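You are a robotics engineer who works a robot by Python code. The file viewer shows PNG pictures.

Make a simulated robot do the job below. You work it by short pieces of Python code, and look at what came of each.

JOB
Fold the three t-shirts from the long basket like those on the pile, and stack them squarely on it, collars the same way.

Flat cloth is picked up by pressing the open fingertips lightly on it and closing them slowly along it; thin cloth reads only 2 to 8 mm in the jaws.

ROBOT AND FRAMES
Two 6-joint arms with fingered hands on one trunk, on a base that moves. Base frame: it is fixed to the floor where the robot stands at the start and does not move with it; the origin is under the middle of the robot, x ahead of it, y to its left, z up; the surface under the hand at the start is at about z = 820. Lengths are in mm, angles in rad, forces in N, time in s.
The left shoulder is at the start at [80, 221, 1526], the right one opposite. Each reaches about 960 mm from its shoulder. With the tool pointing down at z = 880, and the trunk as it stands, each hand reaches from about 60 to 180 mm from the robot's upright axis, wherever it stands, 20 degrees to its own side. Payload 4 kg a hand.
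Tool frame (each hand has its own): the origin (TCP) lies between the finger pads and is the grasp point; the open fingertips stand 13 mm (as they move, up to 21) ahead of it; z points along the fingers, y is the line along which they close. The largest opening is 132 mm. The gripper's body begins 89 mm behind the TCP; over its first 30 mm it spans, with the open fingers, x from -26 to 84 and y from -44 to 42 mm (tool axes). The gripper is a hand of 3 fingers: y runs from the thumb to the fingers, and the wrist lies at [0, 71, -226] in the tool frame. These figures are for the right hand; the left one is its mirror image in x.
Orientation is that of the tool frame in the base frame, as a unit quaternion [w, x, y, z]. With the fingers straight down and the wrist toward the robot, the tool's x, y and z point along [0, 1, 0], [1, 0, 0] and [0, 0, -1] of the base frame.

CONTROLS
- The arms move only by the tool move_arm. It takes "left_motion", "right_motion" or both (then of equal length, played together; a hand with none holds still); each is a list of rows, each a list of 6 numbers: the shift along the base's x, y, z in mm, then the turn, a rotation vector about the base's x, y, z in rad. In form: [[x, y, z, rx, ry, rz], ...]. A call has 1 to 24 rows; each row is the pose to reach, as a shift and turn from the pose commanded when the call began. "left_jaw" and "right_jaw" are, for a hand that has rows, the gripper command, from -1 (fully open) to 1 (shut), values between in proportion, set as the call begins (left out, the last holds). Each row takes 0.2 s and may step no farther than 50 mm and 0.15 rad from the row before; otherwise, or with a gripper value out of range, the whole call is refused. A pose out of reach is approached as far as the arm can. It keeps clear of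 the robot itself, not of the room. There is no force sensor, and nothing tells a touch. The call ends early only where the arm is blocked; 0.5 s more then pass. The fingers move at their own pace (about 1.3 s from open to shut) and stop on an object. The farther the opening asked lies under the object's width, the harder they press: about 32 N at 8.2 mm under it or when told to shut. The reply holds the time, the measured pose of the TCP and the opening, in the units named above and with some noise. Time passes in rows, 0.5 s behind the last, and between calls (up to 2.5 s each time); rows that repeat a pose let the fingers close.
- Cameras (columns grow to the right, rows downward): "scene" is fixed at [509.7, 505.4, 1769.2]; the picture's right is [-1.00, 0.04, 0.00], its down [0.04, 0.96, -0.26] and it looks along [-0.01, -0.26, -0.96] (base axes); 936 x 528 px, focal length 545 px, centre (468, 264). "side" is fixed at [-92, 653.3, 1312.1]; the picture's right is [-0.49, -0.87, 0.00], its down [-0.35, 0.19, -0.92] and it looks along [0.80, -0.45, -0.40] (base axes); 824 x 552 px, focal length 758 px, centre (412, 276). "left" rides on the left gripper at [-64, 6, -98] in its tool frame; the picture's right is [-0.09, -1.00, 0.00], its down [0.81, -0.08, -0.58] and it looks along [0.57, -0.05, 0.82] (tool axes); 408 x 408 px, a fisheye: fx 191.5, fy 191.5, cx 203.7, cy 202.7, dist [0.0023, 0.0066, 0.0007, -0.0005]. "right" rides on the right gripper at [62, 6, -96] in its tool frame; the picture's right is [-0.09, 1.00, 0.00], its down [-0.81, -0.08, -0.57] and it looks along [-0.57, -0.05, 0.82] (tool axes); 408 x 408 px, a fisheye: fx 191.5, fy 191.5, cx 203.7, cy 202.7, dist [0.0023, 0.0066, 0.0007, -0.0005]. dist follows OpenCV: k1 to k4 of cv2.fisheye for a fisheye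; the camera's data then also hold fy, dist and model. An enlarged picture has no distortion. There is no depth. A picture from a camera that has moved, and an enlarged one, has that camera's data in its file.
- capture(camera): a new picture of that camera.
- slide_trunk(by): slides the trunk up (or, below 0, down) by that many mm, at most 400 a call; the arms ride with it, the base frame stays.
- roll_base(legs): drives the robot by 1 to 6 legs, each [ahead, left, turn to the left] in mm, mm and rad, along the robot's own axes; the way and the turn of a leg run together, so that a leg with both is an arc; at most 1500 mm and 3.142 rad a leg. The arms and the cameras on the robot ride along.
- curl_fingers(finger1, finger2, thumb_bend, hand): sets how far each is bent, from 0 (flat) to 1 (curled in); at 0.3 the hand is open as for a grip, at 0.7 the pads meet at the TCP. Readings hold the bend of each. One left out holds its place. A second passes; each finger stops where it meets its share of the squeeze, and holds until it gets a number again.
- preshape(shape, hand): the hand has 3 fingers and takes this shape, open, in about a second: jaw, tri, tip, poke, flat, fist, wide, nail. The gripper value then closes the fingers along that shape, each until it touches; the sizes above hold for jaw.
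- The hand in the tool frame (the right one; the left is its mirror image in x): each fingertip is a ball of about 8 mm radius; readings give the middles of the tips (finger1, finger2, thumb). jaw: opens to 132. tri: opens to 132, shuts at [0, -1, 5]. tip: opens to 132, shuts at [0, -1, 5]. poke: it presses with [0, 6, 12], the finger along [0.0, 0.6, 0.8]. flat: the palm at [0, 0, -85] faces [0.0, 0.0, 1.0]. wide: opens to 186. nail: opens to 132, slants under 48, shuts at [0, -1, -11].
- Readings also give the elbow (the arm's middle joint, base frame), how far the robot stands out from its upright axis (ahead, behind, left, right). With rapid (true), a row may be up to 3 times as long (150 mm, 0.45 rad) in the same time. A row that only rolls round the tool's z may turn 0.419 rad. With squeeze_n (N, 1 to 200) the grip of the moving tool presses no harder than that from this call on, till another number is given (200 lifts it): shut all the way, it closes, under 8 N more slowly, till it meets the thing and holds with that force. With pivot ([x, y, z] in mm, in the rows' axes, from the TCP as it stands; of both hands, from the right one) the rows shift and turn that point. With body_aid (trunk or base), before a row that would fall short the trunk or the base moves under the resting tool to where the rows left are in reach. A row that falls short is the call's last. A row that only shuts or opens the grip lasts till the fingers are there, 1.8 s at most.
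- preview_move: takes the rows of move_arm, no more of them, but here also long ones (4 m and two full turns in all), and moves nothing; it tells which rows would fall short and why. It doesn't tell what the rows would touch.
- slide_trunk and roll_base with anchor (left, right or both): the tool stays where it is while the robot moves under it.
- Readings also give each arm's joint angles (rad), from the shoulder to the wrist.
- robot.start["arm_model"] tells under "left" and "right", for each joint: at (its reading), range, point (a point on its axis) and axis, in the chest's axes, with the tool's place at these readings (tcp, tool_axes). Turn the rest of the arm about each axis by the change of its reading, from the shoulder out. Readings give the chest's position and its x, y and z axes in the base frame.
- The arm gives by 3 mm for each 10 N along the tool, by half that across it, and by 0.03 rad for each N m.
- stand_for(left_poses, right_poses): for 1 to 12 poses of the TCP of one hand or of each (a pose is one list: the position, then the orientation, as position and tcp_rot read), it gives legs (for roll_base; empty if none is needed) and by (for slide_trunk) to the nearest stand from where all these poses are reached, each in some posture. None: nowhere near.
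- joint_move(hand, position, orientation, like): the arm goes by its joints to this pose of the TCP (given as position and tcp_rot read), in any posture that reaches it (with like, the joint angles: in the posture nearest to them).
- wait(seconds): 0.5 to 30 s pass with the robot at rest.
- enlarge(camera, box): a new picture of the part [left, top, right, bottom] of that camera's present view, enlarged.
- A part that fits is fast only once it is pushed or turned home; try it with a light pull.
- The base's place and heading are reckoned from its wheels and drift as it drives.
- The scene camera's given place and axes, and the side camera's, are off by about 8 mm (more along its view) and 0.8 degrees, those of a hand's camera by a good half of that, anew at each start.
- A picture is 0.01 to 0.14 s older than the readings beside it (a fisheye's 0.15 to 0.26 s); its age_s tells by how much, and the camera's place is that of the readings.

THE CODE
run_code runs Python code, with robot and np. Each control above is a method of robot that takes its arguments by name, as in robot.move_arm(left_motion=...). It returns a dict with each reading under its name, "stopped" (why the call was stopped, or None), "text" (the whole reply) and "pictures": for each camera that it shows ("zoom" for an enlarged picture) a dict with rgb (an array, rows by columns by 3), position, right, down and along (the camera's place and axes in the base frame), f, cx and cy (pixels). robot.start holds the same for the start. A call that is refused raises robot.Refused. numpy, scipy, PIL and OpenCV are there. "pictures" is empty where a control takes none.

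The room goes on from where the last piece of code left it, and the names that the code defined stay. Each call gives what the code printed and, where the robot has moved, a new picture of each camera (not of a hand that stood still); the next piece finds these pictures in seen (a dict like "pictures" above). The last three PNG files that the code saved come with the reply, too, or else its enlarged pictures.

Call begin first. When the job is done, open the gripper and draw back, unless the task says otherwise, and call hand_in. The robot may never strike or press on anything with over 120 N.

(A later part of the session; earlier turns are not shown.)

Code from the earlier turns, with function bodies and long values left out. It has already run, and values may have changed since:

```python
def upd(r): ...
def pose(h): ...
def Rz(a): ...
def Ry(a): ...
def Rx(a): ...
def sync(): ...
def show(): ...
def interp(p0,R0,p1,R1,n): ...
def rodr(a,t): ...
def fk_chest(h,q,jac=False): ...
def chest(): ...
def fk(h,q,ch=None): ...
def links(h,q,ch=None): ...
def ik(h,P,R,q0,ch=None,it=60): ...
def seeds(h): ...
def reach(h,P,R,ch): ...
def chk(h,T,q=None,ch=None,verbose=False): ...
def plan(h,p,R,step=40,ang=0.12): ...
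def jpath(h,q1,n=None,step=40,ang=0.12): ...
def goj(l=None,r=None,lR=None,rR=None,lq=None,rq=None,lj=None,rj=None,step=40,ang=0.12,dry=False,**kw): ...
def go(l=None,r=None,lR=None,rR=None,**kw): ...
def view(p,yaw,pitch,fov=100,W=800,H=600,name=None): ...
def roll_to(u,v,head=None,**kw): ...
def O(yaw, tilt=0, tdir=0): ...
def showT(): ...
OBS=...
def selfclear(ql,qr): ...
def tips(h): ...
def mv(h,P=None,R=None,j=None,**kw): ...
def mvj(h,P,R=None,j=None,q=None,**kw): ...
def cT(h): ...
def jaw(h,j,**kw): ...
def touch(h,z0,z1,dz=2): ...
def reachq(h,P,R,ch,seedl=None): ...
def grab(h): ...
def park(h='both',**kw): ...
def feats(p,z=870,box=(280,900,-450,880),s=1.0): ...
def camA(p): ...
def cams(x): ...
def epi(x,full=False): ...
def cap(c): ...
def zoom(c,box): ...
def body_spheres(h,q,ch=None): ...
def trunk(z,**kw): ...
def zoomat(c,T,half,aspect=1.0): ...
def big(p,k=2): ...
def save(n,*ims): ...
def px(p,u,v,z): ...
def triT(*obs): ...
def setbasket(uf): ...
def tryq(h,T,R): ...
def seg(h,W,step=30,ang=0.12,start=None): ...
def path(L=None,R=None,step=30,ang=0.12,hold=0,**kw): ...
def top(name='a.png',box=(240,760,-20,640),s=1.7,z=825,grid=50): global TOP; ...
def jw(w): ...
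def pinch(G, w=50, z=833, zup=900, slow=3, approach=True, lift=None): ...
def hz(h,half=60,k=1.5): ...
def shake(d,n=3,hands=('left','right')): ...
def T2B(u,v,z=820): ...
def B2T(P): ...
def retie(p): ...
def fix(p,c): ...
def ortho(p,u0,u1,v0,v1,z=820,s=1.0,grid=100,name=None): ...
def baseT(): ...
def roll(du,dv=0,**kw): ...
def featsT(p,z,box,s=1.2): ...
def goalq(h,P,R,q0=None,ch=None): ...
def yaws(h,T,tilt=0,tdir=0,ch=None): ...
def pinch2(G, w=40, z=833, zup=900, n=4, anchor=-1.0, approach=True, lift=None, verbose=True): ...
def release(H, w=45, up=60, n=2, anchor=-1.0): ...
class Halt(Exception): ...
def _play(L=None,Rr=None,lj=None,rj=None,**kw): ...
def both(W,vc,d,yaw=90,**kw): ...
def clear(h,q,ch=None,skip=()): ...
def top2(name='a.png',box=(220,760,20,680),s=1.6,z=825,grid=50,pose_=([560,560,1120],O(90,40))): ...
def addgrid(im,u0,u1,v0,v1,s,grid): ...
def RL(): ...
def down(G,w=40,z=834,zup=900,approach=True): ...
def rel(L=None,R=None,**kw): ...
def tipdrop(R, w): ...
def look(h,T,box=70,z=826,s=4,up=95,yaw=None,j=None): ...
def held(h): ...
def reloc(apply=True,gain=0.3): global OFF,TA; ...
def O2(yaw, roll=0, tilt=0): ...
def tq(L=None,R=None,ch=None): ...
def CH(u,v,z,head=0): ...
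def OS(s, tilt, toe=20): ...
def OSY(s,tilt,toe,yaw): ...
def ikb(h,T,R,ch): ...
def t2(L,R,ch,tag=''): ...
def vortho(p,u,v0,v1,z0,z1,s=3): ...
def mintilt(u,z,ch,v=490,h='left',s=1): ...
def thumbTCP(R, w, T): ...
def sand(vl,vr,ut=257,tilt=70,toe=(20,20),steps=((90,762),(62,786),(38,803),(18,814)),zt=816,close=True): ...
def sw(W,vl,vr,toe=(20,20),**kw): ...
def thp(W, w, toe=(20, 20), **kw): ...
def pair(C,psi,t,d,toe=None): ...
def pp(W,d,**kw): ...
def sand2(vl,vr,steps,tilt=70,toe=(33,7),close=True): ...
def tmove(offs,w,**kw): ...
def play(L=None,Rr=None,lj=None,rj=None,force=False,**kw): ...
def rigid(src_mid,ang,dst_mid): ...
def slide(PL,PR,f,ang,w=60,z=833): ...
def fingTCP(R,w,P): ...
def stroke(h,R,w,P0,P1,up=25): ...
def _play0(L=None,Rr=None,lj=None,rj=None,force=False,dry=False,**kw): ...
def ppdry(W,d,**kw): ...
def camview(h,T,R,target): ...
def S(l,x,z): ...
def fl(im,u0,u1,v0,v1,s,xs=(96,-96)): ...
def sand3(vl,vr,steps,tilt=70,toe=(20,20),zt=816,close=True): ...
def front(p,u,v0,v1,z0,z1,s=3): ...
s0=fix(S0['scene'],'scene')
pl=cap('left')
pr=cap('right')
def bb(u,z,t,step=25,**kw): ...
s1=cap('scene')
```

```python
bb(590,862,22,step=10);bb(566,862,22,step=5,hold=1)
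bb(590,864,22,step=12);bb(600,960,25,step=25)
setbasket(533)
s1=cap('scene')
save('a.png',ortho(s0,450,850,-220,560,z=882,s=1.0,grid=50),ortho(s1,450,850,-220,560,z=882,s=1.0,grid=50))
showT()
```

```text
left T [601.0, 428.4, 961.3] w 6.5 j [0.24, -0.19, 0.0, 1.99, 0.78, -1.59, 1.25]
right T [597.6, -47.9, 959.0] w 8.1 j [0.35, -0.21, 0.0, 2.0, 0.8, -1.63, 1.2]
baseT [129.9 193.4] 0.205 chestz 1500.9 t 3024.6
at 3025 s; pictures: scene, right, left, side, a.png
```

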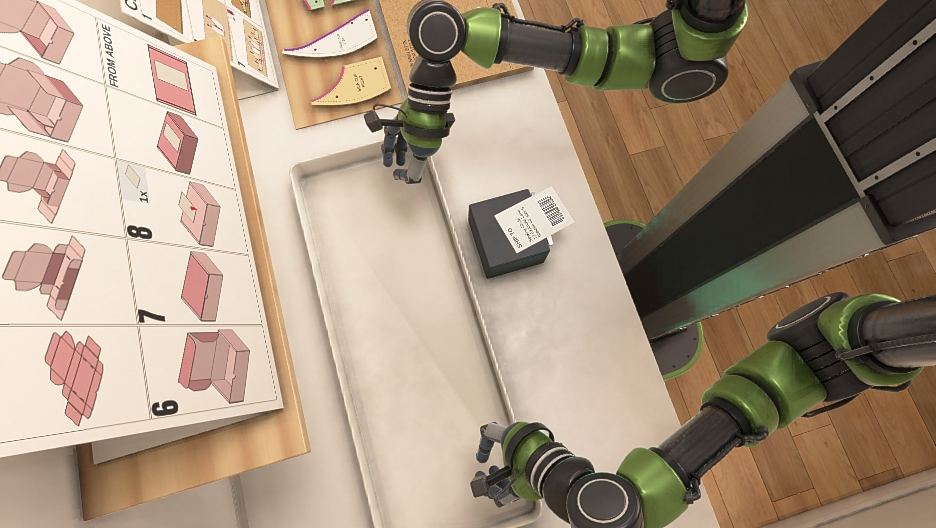

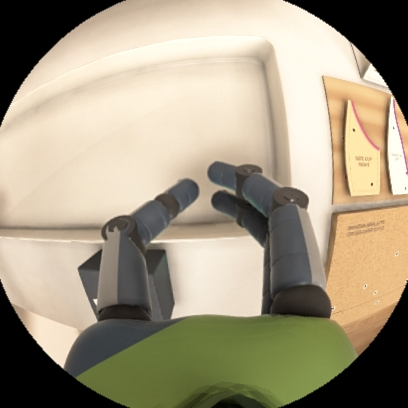

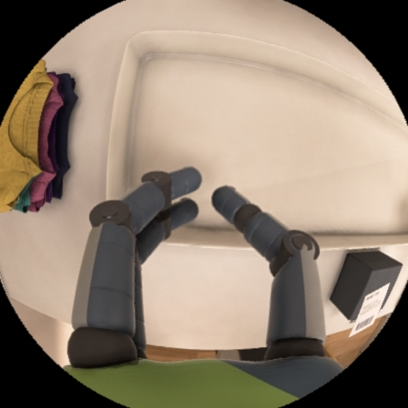

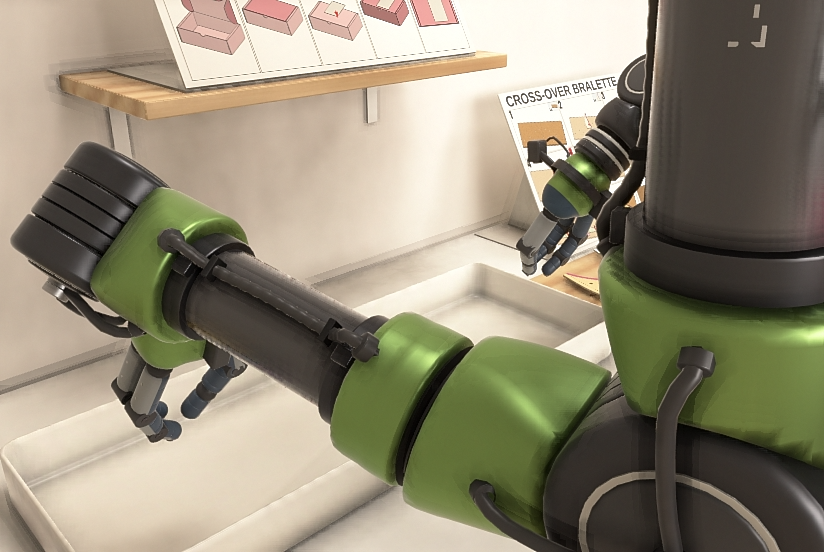

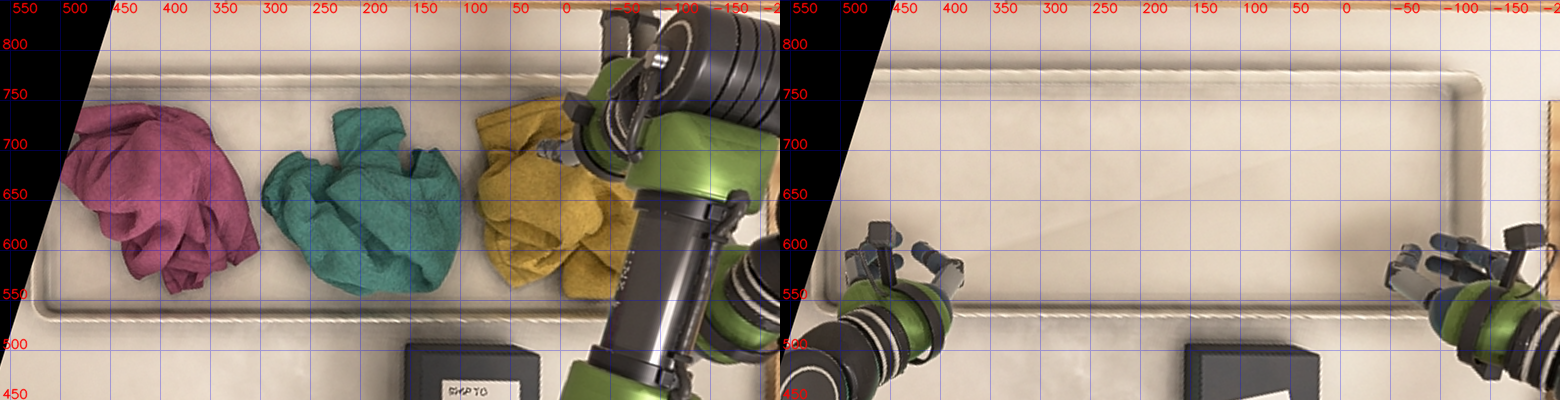

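```python
bb(600,1060,38,step=30)
trunk(1560)
jaw('left',-1);jaw('right',-1)
roll(-90,0);park('both');roll(0,120);upd(robot.wait(seconds=3))
showT()
zE=zoomat('left',[645,735,900],110)
s1=cap('scene')
save('a.png',ortho(s0,280,1000,-420,560,z=850,s=0.8,grid=100),ortho(s1,280,1000,-420,560,z=850,s=0.8,grid=100))
save('b.png',big(zE,2))
roll(-120,0);showT()
```

```text
left T [530.5, 670.9, 1058.6] w 131.4 j [0.42, -0.16, 0.0, 2.06, 0.6, -1.5, 1.2]
right T [481.3, -164.2, 1058.4] w 131.5 j [0.77, -0.16, 0.0, 2.06, 0.61, -1.51, 1.18]
baseT [ 46.6 310.3] 0.202 chestz 1558.0 t 3039.0
left T [413.7, 668.0, 1058.5] w 131.4 j [0.42, -0.16, 0.0, 2.06, 0.6, -1.5, 1.2]
right T [359.4, -166.1, 1057.2] w 131.5 j [0.77, -0.16, 0.0, 2.06, 0.61, -1.51, 1.18]
baseT [-75.8 309.8] 0.204 chestz 1557.2 t 3041.1
at 3041 s; pictures: scene, right, left, side, a.png, b.png
```

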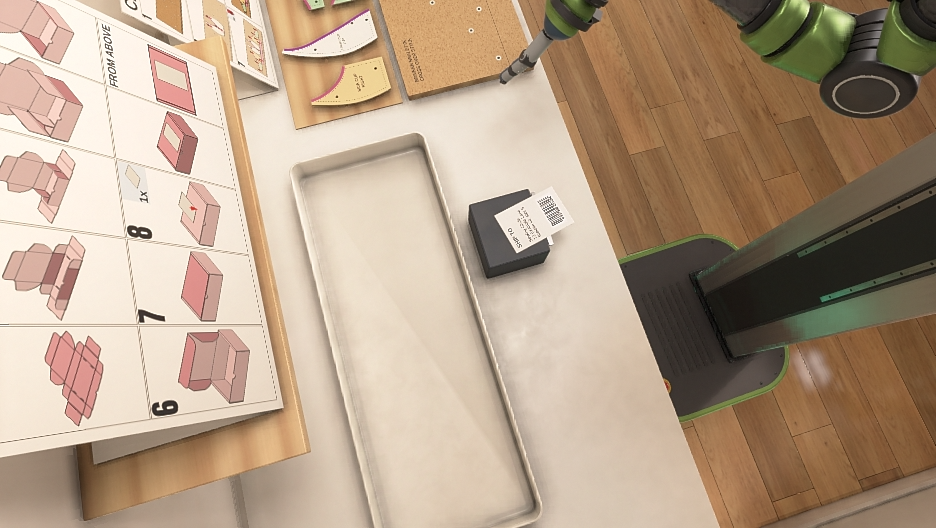

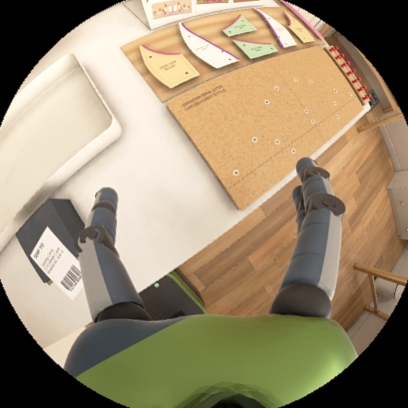

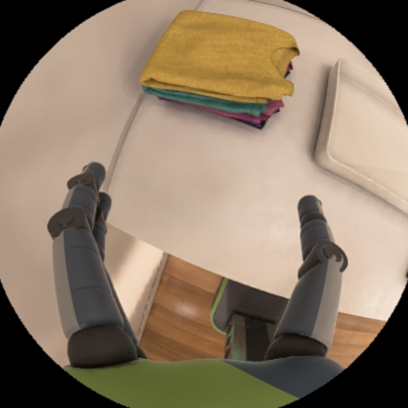

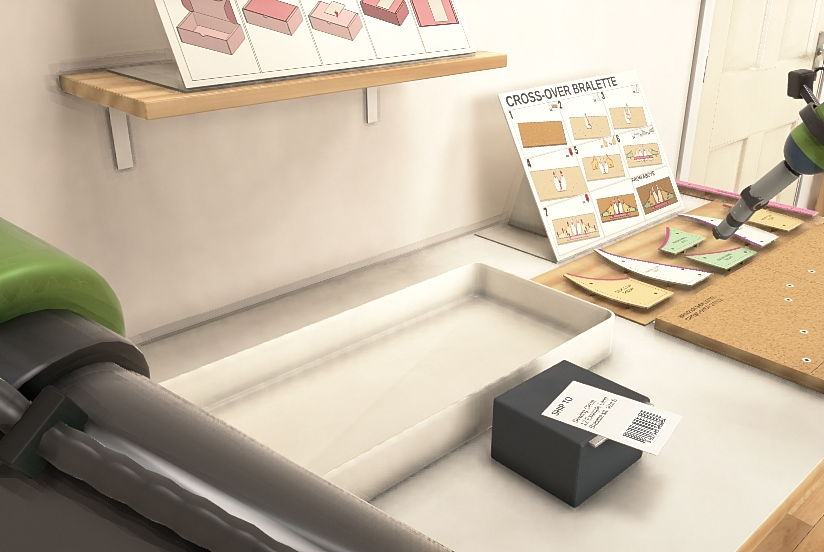

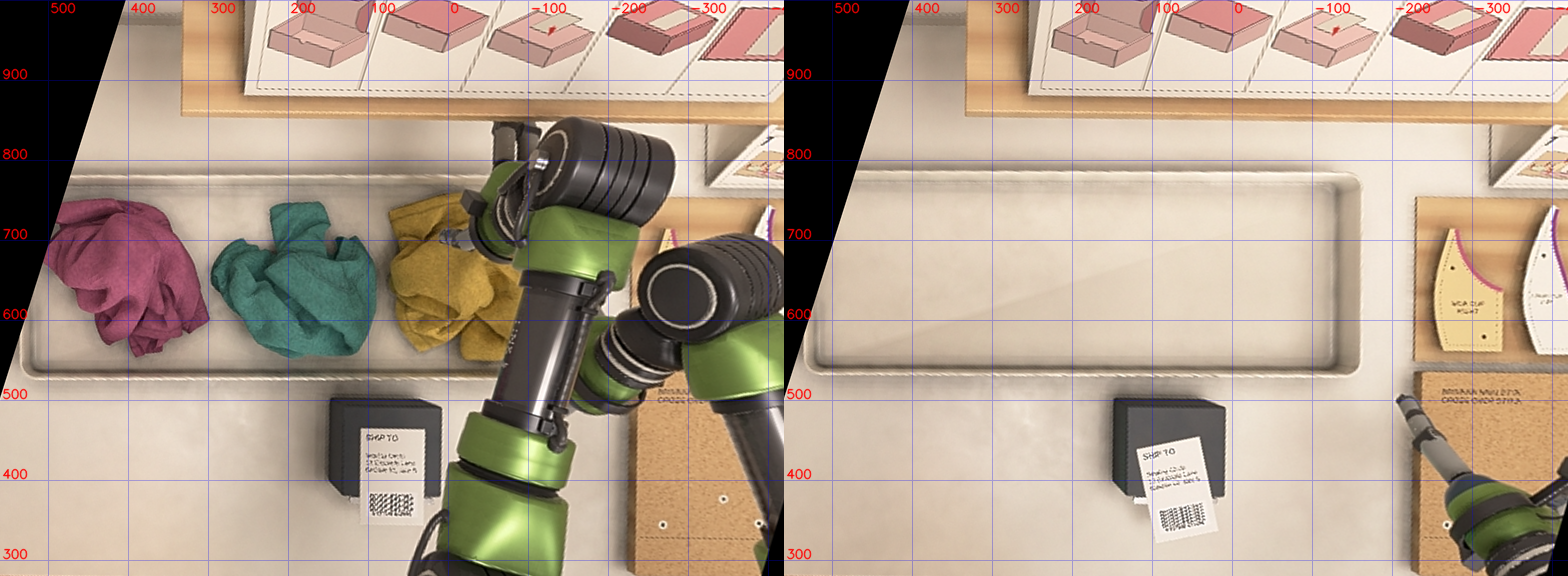

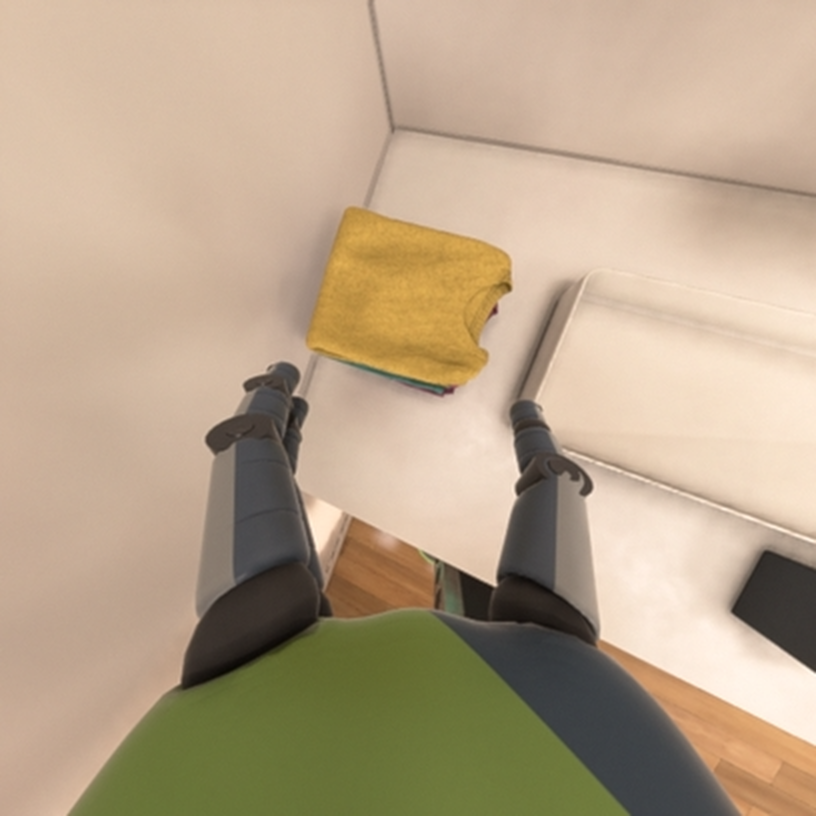

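Request:
hand_in()

```text
Handed in.
```

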